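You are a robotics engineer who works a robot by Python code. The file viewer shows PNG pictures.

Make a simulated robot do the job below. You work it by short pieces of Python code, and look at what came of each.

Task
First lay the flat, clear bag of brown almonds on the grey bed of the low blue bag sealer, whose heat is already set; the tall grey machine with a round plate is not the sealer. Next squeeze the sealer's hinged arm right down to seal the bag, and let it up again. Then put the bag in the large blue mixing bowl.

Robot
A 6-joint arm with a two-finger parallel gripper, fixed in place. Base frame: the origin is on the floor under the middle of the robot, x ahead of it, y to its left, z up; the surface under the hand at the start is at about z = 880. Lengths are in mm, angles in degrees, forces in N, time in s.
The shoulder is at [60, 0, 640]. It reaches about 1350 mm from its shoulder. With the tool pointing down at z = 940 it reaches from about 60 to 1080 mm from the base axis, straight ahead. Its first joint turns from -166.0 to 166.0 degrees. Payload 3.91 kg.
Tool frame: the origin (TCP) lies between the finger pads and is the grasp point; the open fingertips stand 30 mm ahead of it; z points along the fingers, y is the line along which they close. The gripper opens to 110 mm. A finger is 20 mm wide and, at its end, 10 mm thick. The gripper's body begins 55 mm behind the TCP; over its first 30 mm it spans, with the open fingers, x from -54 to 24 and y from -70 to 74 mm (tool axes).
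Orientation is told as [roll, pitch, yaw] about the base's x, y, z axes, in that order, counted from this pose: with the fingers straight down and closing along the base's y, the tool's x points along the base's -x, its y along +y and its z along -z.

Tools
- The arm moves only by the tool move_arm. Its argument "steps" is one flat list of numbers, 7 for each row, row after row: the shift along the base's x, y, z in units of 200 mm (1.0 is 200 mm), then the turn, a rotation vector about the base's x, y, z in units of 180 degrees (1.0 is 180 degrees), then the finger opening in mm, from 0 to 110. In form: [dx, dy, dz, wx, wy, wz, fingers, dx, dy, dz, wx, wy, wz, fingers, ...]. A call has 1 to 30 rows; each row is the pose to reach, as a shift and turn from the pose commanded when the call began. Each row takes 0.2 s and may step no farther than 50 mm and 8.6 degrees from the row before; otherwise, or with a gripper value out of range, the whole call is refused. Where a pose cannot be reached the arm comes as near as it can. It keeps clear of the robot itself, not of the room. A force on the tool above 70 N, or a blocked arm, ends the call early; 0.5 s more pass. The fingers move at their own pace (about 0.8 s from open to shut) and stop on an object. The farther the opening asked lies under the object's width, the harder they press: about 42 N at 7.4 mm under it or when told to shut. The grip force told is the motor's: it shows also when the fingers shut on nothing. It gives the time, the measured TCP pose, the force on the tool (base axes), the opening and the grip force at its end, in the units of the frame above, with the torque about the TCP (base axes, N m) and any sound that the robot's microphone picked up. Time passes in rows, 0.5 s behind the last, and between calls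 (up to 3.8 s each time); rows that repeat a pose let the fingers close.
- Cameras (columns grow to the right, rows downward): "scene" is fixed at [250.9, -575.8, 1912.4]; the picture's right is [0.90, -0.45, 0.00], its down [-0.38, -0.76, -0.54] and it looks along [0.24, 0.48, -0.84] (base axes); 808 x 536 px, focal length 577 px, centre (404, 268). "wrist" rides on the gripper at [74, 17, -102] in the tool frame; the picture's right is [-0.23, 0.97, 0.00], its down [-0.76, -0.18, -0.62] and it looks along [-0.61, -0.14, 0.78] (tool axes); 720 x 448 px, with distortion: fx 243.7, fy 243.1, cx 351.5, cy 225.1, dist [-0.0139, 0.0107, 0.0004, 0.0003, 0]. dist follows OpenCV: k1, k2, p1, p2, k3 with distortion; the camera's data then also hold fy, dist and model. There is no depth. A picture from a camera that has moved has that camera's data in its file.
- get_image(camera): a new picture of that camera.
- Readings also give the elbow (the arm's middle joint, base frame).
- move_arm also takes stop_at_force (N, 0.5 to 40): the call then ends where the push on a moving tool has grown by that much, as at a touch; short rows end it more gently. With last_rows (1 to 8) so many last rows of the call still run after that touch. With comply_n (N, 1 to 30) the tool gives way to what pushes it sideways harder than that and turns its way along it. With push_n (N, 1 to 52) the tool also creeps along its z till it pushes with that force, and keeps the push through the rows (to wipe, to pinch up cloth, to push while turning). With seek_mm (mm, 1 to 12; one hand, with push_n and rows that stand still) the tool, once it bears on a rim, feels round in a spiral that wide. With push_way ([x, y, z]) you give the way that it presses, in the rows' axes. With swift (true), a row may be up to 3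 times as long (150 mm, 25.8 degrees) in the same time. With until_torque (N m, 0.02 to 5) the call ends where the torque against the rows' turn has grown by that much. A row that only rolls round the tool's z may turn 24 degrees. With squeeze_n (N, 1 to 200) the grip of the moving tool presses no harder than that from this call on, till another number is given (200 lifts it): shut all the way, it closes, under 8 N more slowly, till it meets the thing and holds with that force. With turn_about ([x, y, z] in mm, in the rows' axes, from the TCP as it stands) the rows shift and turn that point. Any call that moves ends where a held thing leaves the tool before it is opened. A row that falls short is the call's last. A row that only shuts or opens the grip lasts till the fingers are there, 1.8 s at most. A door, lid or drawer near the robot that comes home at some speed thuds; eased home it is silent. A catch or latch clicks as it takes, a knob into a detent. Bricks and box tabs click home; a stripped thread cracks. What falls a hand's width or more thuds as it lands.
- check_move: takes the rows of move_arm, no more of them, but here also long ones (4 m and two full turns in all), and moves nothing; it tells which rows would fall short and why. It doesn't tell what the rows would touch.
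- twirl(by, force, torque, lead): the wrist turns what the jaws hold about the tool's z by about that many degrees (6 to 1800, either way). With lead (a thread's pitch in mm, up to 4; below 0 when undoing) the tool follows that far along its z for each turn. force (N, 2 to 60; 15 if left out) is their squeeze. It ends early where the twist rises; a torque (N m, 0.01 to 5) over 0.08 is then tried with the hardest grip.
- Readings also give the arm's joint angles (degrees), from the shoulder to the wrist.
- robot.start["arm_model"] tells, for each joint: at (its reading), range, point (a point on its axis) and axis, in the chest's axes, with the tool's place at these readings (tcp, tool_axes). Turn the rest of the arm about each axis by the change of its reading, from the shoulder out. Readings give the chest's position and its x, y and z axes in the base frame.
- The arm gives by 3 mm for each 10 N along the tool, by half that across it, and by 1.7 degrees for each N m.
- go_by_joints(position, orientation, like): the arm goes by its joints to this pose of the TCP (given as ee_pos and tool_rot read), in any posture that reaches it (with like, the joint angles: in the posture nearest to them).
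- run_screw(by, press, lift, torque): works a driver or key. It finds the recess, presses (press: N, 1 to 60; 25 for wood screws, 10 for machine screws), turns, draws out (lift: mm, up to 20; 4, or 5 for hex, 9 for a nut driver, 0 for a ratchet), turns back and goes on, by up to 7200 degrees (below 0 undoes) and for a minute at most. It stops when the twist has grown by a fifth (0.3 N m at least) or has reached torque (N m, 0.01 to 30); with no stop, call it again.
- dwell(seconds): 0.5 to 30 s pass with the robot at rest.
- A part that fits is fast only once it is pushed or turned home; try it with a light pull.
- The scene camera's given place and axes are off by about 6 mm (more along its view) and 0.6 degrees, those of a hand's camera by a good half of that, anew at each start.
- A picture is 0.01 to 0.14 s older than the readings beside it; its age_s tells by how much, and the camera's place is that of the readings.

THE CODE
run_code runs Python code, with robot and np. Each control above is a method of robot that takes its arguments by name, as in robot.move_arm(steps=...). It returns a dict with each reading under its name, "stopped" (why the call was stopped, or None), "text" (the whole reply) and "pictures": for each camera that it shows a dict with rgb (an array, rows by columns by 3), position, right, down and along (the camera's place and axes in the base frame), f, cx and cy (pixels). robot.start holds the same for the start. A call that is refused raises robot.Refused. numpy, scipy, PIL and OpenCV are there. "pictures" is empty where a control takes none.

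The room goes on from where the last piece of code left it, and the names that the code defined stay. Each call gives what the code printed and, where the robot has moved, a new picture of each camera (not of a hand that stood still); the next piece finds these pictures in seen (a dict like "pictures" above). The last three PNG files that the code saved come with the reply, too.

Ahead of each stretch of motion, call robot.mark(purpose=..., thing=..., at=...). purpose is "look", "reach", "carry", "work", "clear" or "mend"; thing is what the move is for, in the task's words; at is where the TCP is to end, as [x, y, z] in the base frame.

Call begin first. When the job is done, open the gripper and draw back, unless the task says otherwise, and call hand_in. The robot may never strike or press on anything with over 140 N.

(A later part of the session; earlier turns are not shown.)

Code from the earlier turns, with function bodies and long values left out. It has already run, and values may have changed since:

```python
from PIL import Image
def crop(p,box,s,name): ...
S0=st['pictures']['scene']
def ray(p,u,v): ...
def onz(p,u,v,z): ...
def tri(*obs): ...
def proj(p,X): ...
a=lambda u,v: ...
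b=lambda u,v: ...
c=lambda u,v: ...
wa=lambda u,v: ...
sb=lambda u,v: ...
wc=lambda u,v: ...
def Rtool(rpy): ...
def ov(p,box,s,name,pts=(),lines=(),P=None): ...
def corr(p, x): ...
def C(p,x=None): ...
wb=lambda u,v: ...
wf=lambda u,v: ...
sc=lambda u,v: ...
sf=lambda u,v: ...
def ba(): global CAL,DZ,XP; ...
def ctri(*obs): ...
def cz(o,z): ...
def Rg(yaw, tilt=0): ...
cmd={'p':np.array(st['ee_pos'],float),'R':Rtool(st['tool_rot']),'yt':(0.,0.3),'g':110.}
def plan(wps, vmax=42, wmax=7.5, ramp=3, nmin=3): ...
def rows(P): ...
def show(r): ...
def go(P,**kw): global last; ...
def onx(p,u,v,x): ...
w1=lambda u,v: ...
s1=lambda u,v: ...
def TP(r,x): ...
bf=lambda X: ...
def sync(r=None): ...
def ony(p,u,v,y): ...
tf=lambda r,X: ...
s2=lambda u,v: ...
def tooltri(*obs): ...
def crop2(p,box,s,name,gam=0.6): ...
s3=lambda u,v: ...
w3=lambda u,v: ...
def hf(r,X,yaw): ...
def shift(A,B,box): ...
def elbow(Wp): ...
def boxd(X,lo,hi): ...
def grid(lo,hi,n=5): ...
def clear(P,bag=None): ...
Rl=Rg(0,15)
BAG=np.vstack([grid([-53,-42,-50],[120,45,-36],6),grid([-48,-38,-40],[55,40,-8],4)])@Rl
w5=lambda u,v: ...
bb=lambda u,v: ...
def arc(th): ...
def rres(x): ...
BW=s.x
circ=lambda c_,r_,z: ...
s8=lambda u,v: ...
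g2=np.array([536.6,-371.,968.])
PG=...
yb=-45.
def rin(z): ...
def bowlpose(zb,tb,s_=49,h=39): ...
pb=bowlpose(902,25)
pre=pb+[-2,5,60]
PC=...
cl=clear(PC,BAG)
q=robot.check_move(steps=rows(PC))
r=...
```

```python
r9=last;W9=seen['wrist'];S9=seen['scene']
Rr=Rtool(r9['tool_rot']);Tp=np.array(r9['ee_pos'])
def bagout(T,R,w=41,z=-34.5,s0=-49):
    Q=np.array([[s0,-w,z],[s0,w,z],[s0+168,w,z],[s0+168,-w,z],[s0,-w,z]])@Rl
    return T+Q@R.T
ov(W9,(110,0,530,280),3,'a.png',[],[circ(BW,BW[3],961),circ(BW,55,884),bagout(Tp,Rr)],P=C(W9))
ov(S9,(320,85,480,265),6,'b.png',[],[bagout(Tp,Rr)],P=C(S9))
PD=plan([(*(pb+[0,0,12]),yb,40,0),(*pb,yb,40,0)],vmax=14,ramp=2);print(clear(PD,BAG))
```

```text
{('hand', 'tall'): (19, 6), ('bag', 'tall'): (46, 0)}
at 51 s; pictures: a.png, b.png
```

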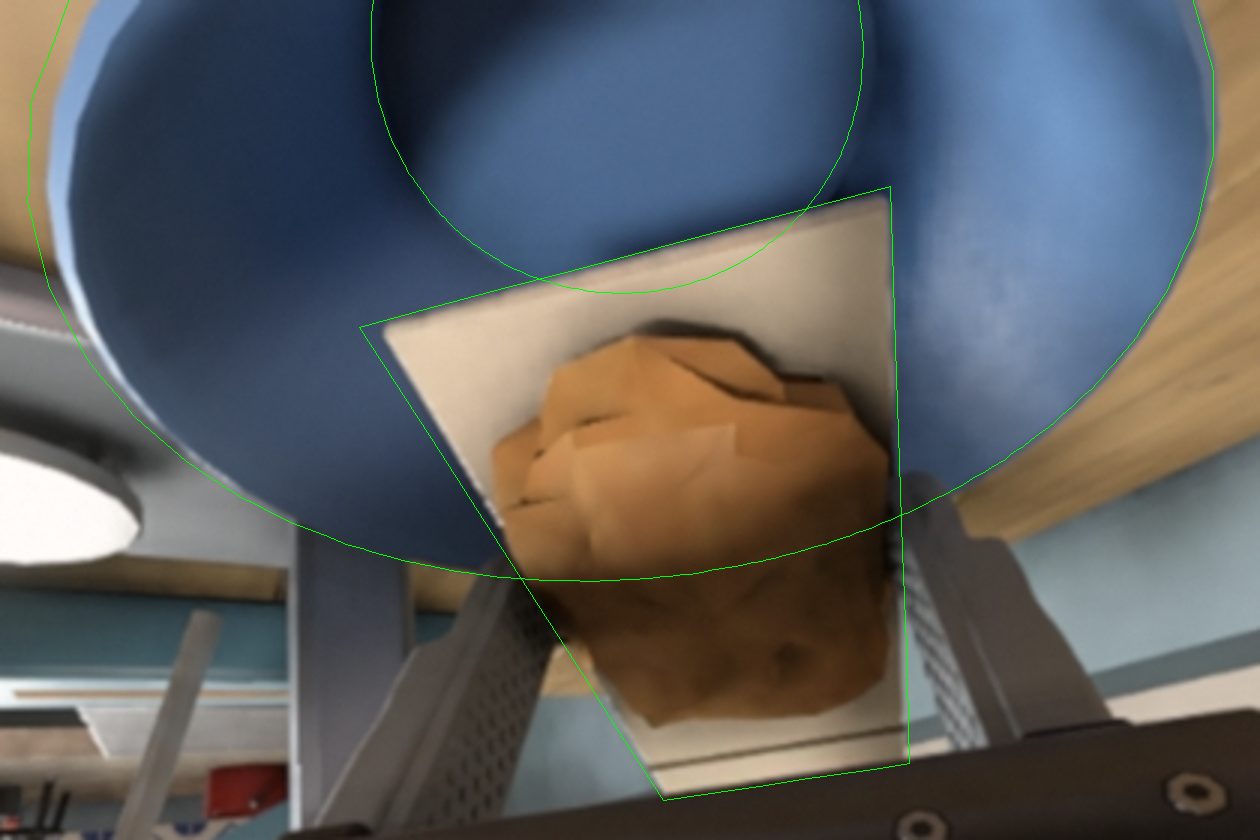

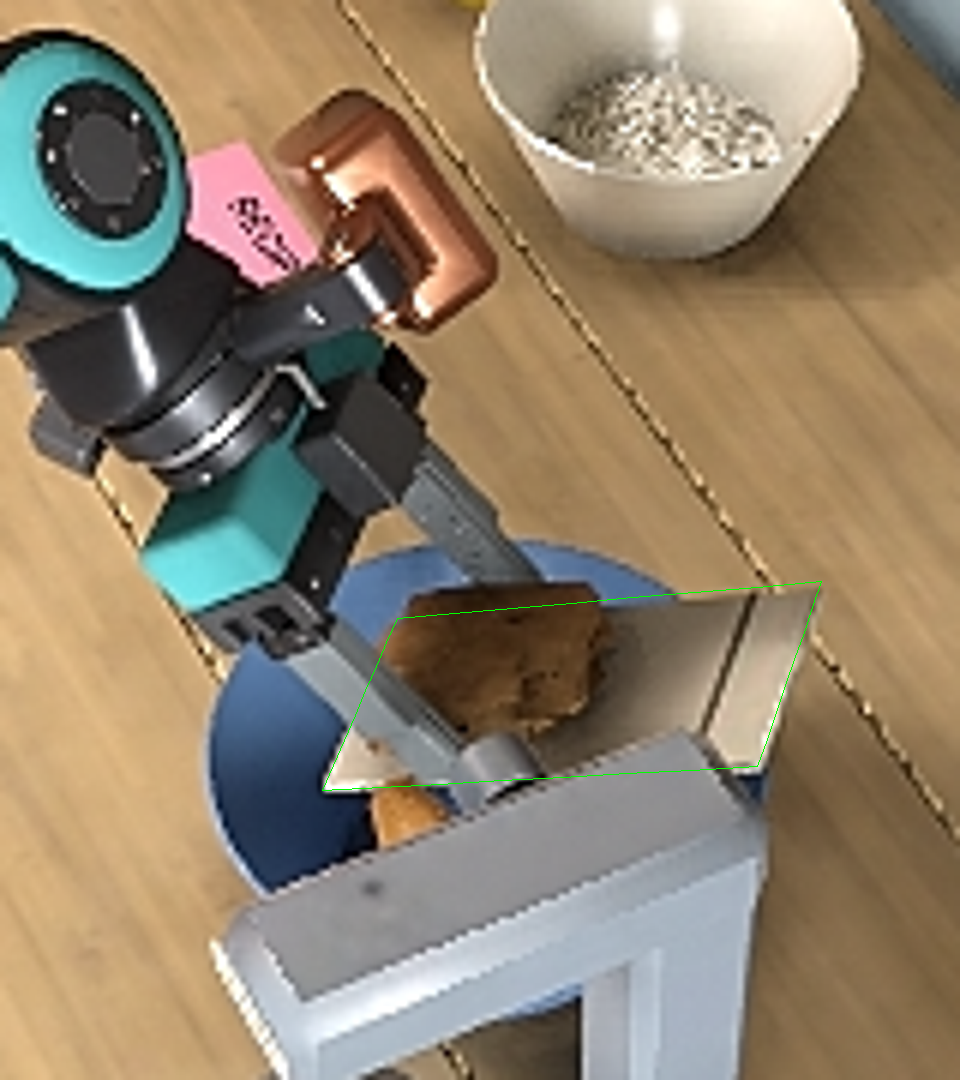

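```python
pb2=pb+[1.2,1.2,-2]
robot.mark(purpose='carry',thing='bag of almonds',at=pb2.round(1).tolist())
PD=np.array([[*(pre+(pb2-pre)*f_),yb,40,0] for f_ in np.linspace(0,1,14)[1:]])
r=go(PD,stop_at_force=3)
```

```text
time: 54.7
ee_pos: [589.2, 117.9, 958.0]
tool_rot: [0.2, -39.9, -45.0]
ft_force: [-0.5, -0.4, -1.6]
moment: [0.06, -0.03, 0.01]
gripper_width: 70.7
grasp_force: 11.8
joint angles: [-25.9, -9.8, 0.0, 116.8, -42.1, 64.6, 86.8]
elbow: [11.6, -23.1, 1232.2]
joints allow a turn about the tool's z of: [80.0, -260.0]
chest position: [62.7, 0.6, 640.0]
chest axes: [[1.0, 0.0, -0.0021], [0.0, 1.0, -0.0005], [0.0021, 0.0005, 1.0]]
at 55 s; pictures: scene, wrist
```

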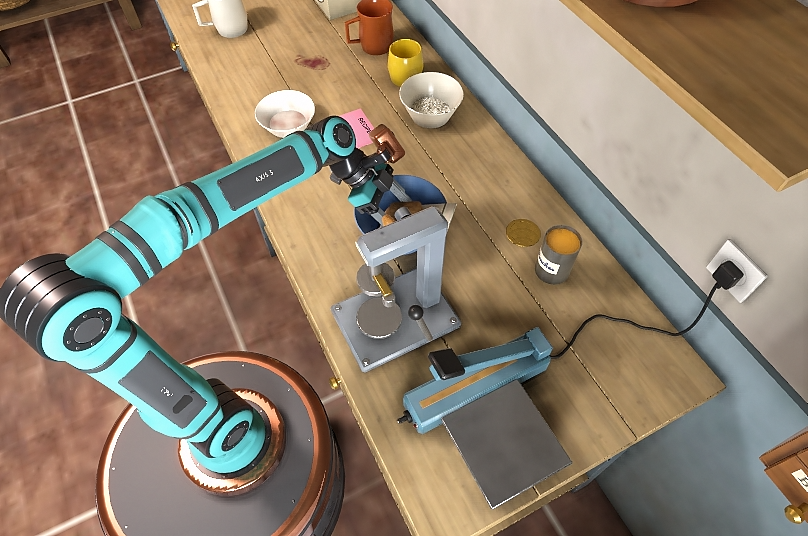

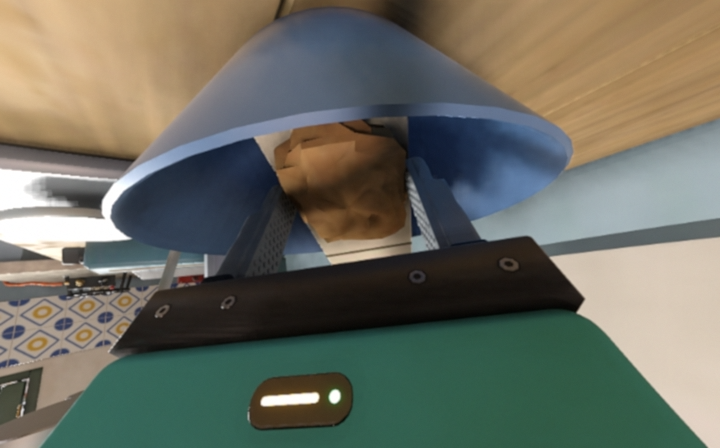

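```python
zt=Rg(yb,40)[:,2]
end=pb2-zt*70+[-20,30,90]
robot.mark(purpose='clear',thing='bag of almonds',at=end.round(1).tolist())
Po=np.array([[*(pb2+[0,0,-1]),yb,40,80],[*(pb2+[0,0,-2]),yb,40,90],[*(pb2+[0,0,-2]),yb,40,100],[*(pb2+[0,0,-2]),yb,40,102],[*(pb2+[0,0,-2]),yb,40,102]])
sv=dict(cmd);cmd.update(p=Po[-1,:3].copy(),g=102.)
Pr=plan([(*(pb2-zt*55+[0,0,12]),yb,40,102),(*end,yb,25,102)],vmax=30,ramp=3)
cmd.update(sv)
print(clear(Pr))
r=go(np.vstack([Po,Pr]))
```

```text
{('hand', 'tall'): (22, 0)}
time: 58.5
ee_pos: [537.0, 181.1, 1100.5]
tool_rot: [0.0, -24.9, -44.9]
ft_force: [0.1, 1.0, -0.3]
moment: [-0.01, -0.01, 0.0]
gripper_width: 101.4
grasp_force: 0.1
joint angles: [-30.3, -11.0, 0.0, 99.9, -24.2, 84.6, 76.1]
elbow: [1.6, -36.2, 1231.2]
joints allow a turn about the tool's z of: [90.0, -240.0]
chest position: [62.6, 0.6, 640.1]
chest axes: [[1.0, 0.0, -0.002], [0.0, 1.0, -0.0005], [0.002, 0.0005, 1.0]]
at 58 s; pictures: scene, wrist
```

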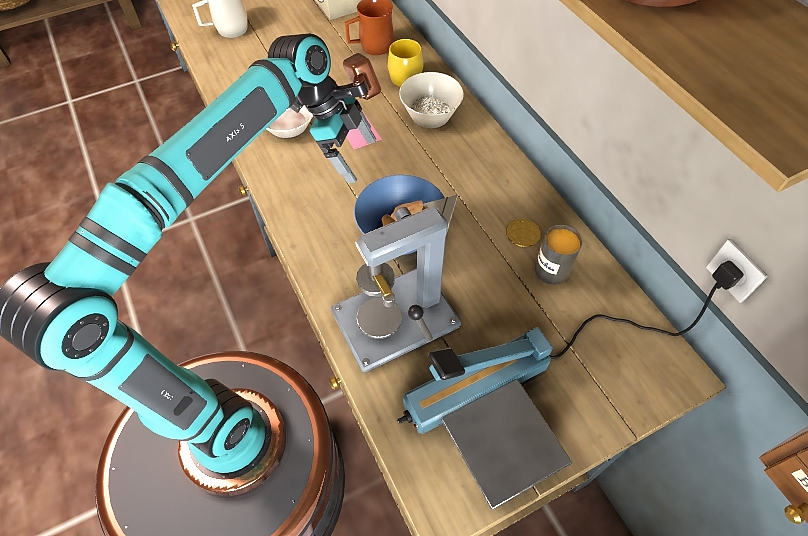

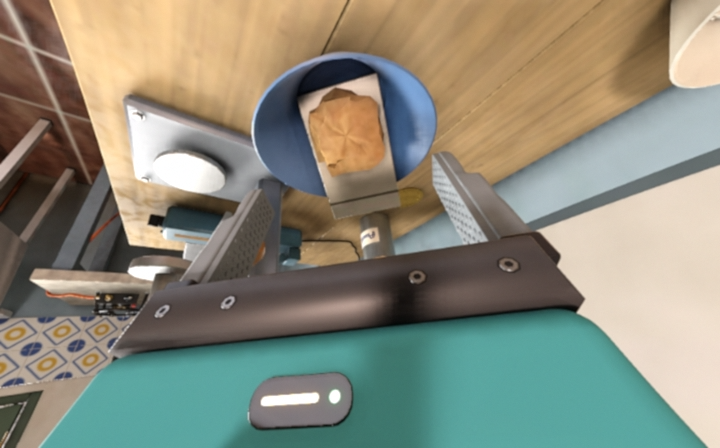

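```python
WA=seen['wrist'];SA=seen['scene']
ov(WA,(240,40,450,230),5.5,'a.png',[],[circ(BW,BW[3],961)],P=C(WA))
crop(SA,(345,165,475,255),9,'b.png')
d=np.abs(SA['rgb'].astype(float)/SA['rgb'][380:420,620:700].mean()-S0['rgb'].astype(float)/S0['rgb'][380:420,620:700].mean()).mean(2)
Image.fromarray(np.clip(d*500,0,255).astype('uint8')).save('c.png')
```

```text
at 58 s; pictures: a.png, b.png, c.png
```

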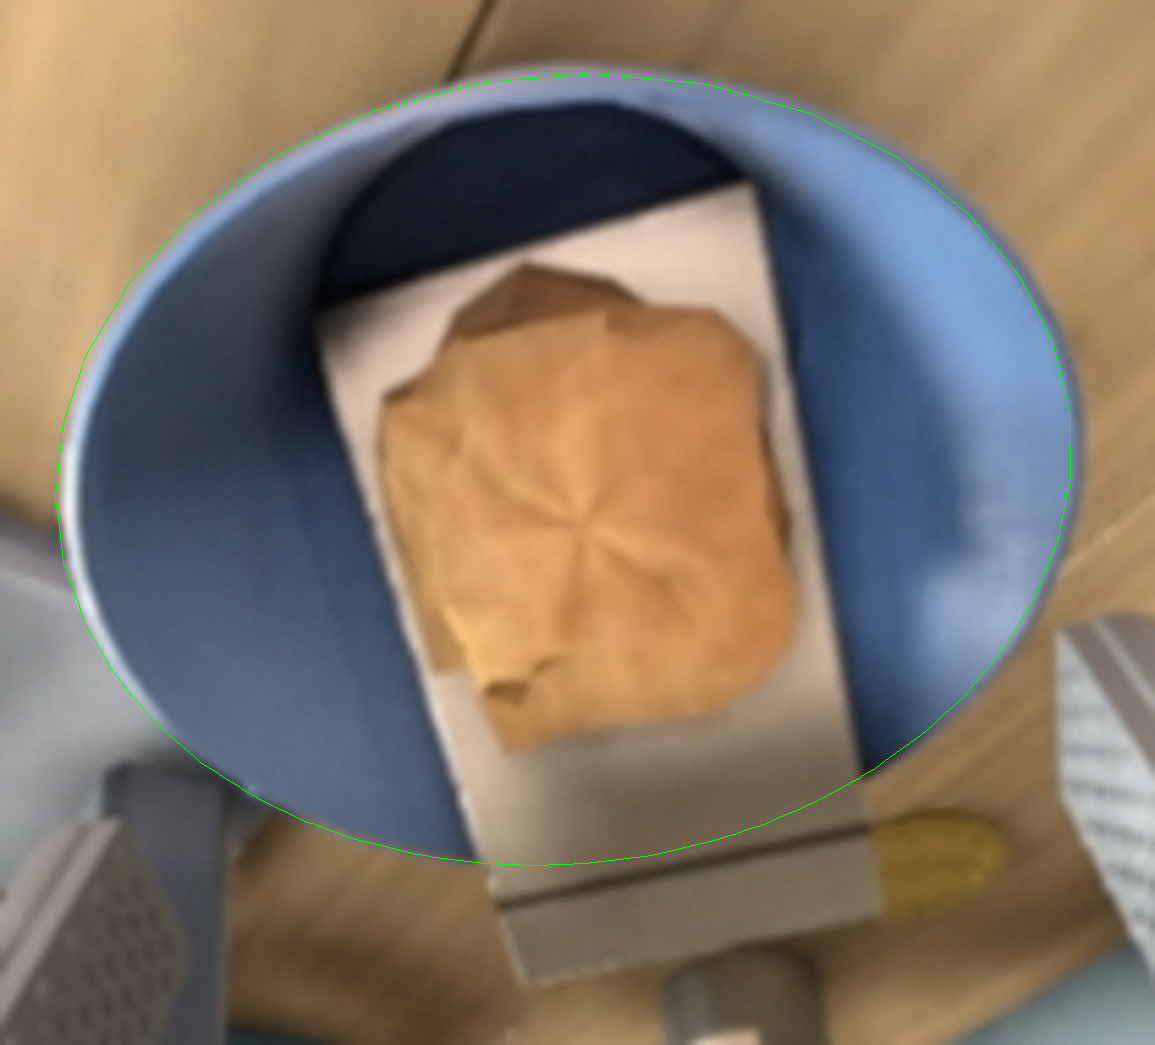

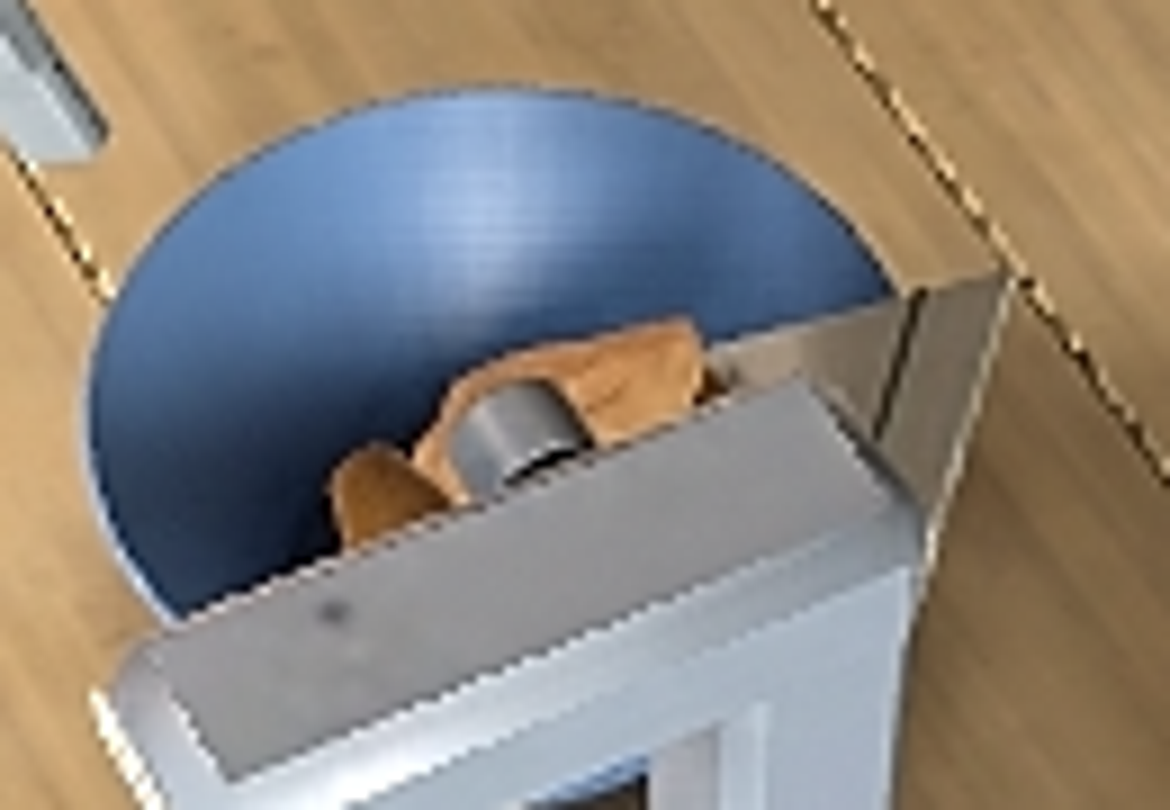

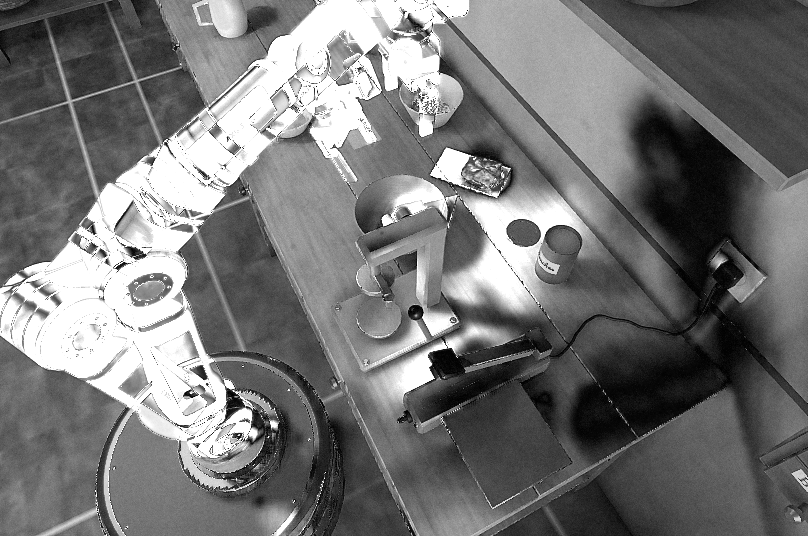

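Request:
hand_in()

```text
Handed in.
```

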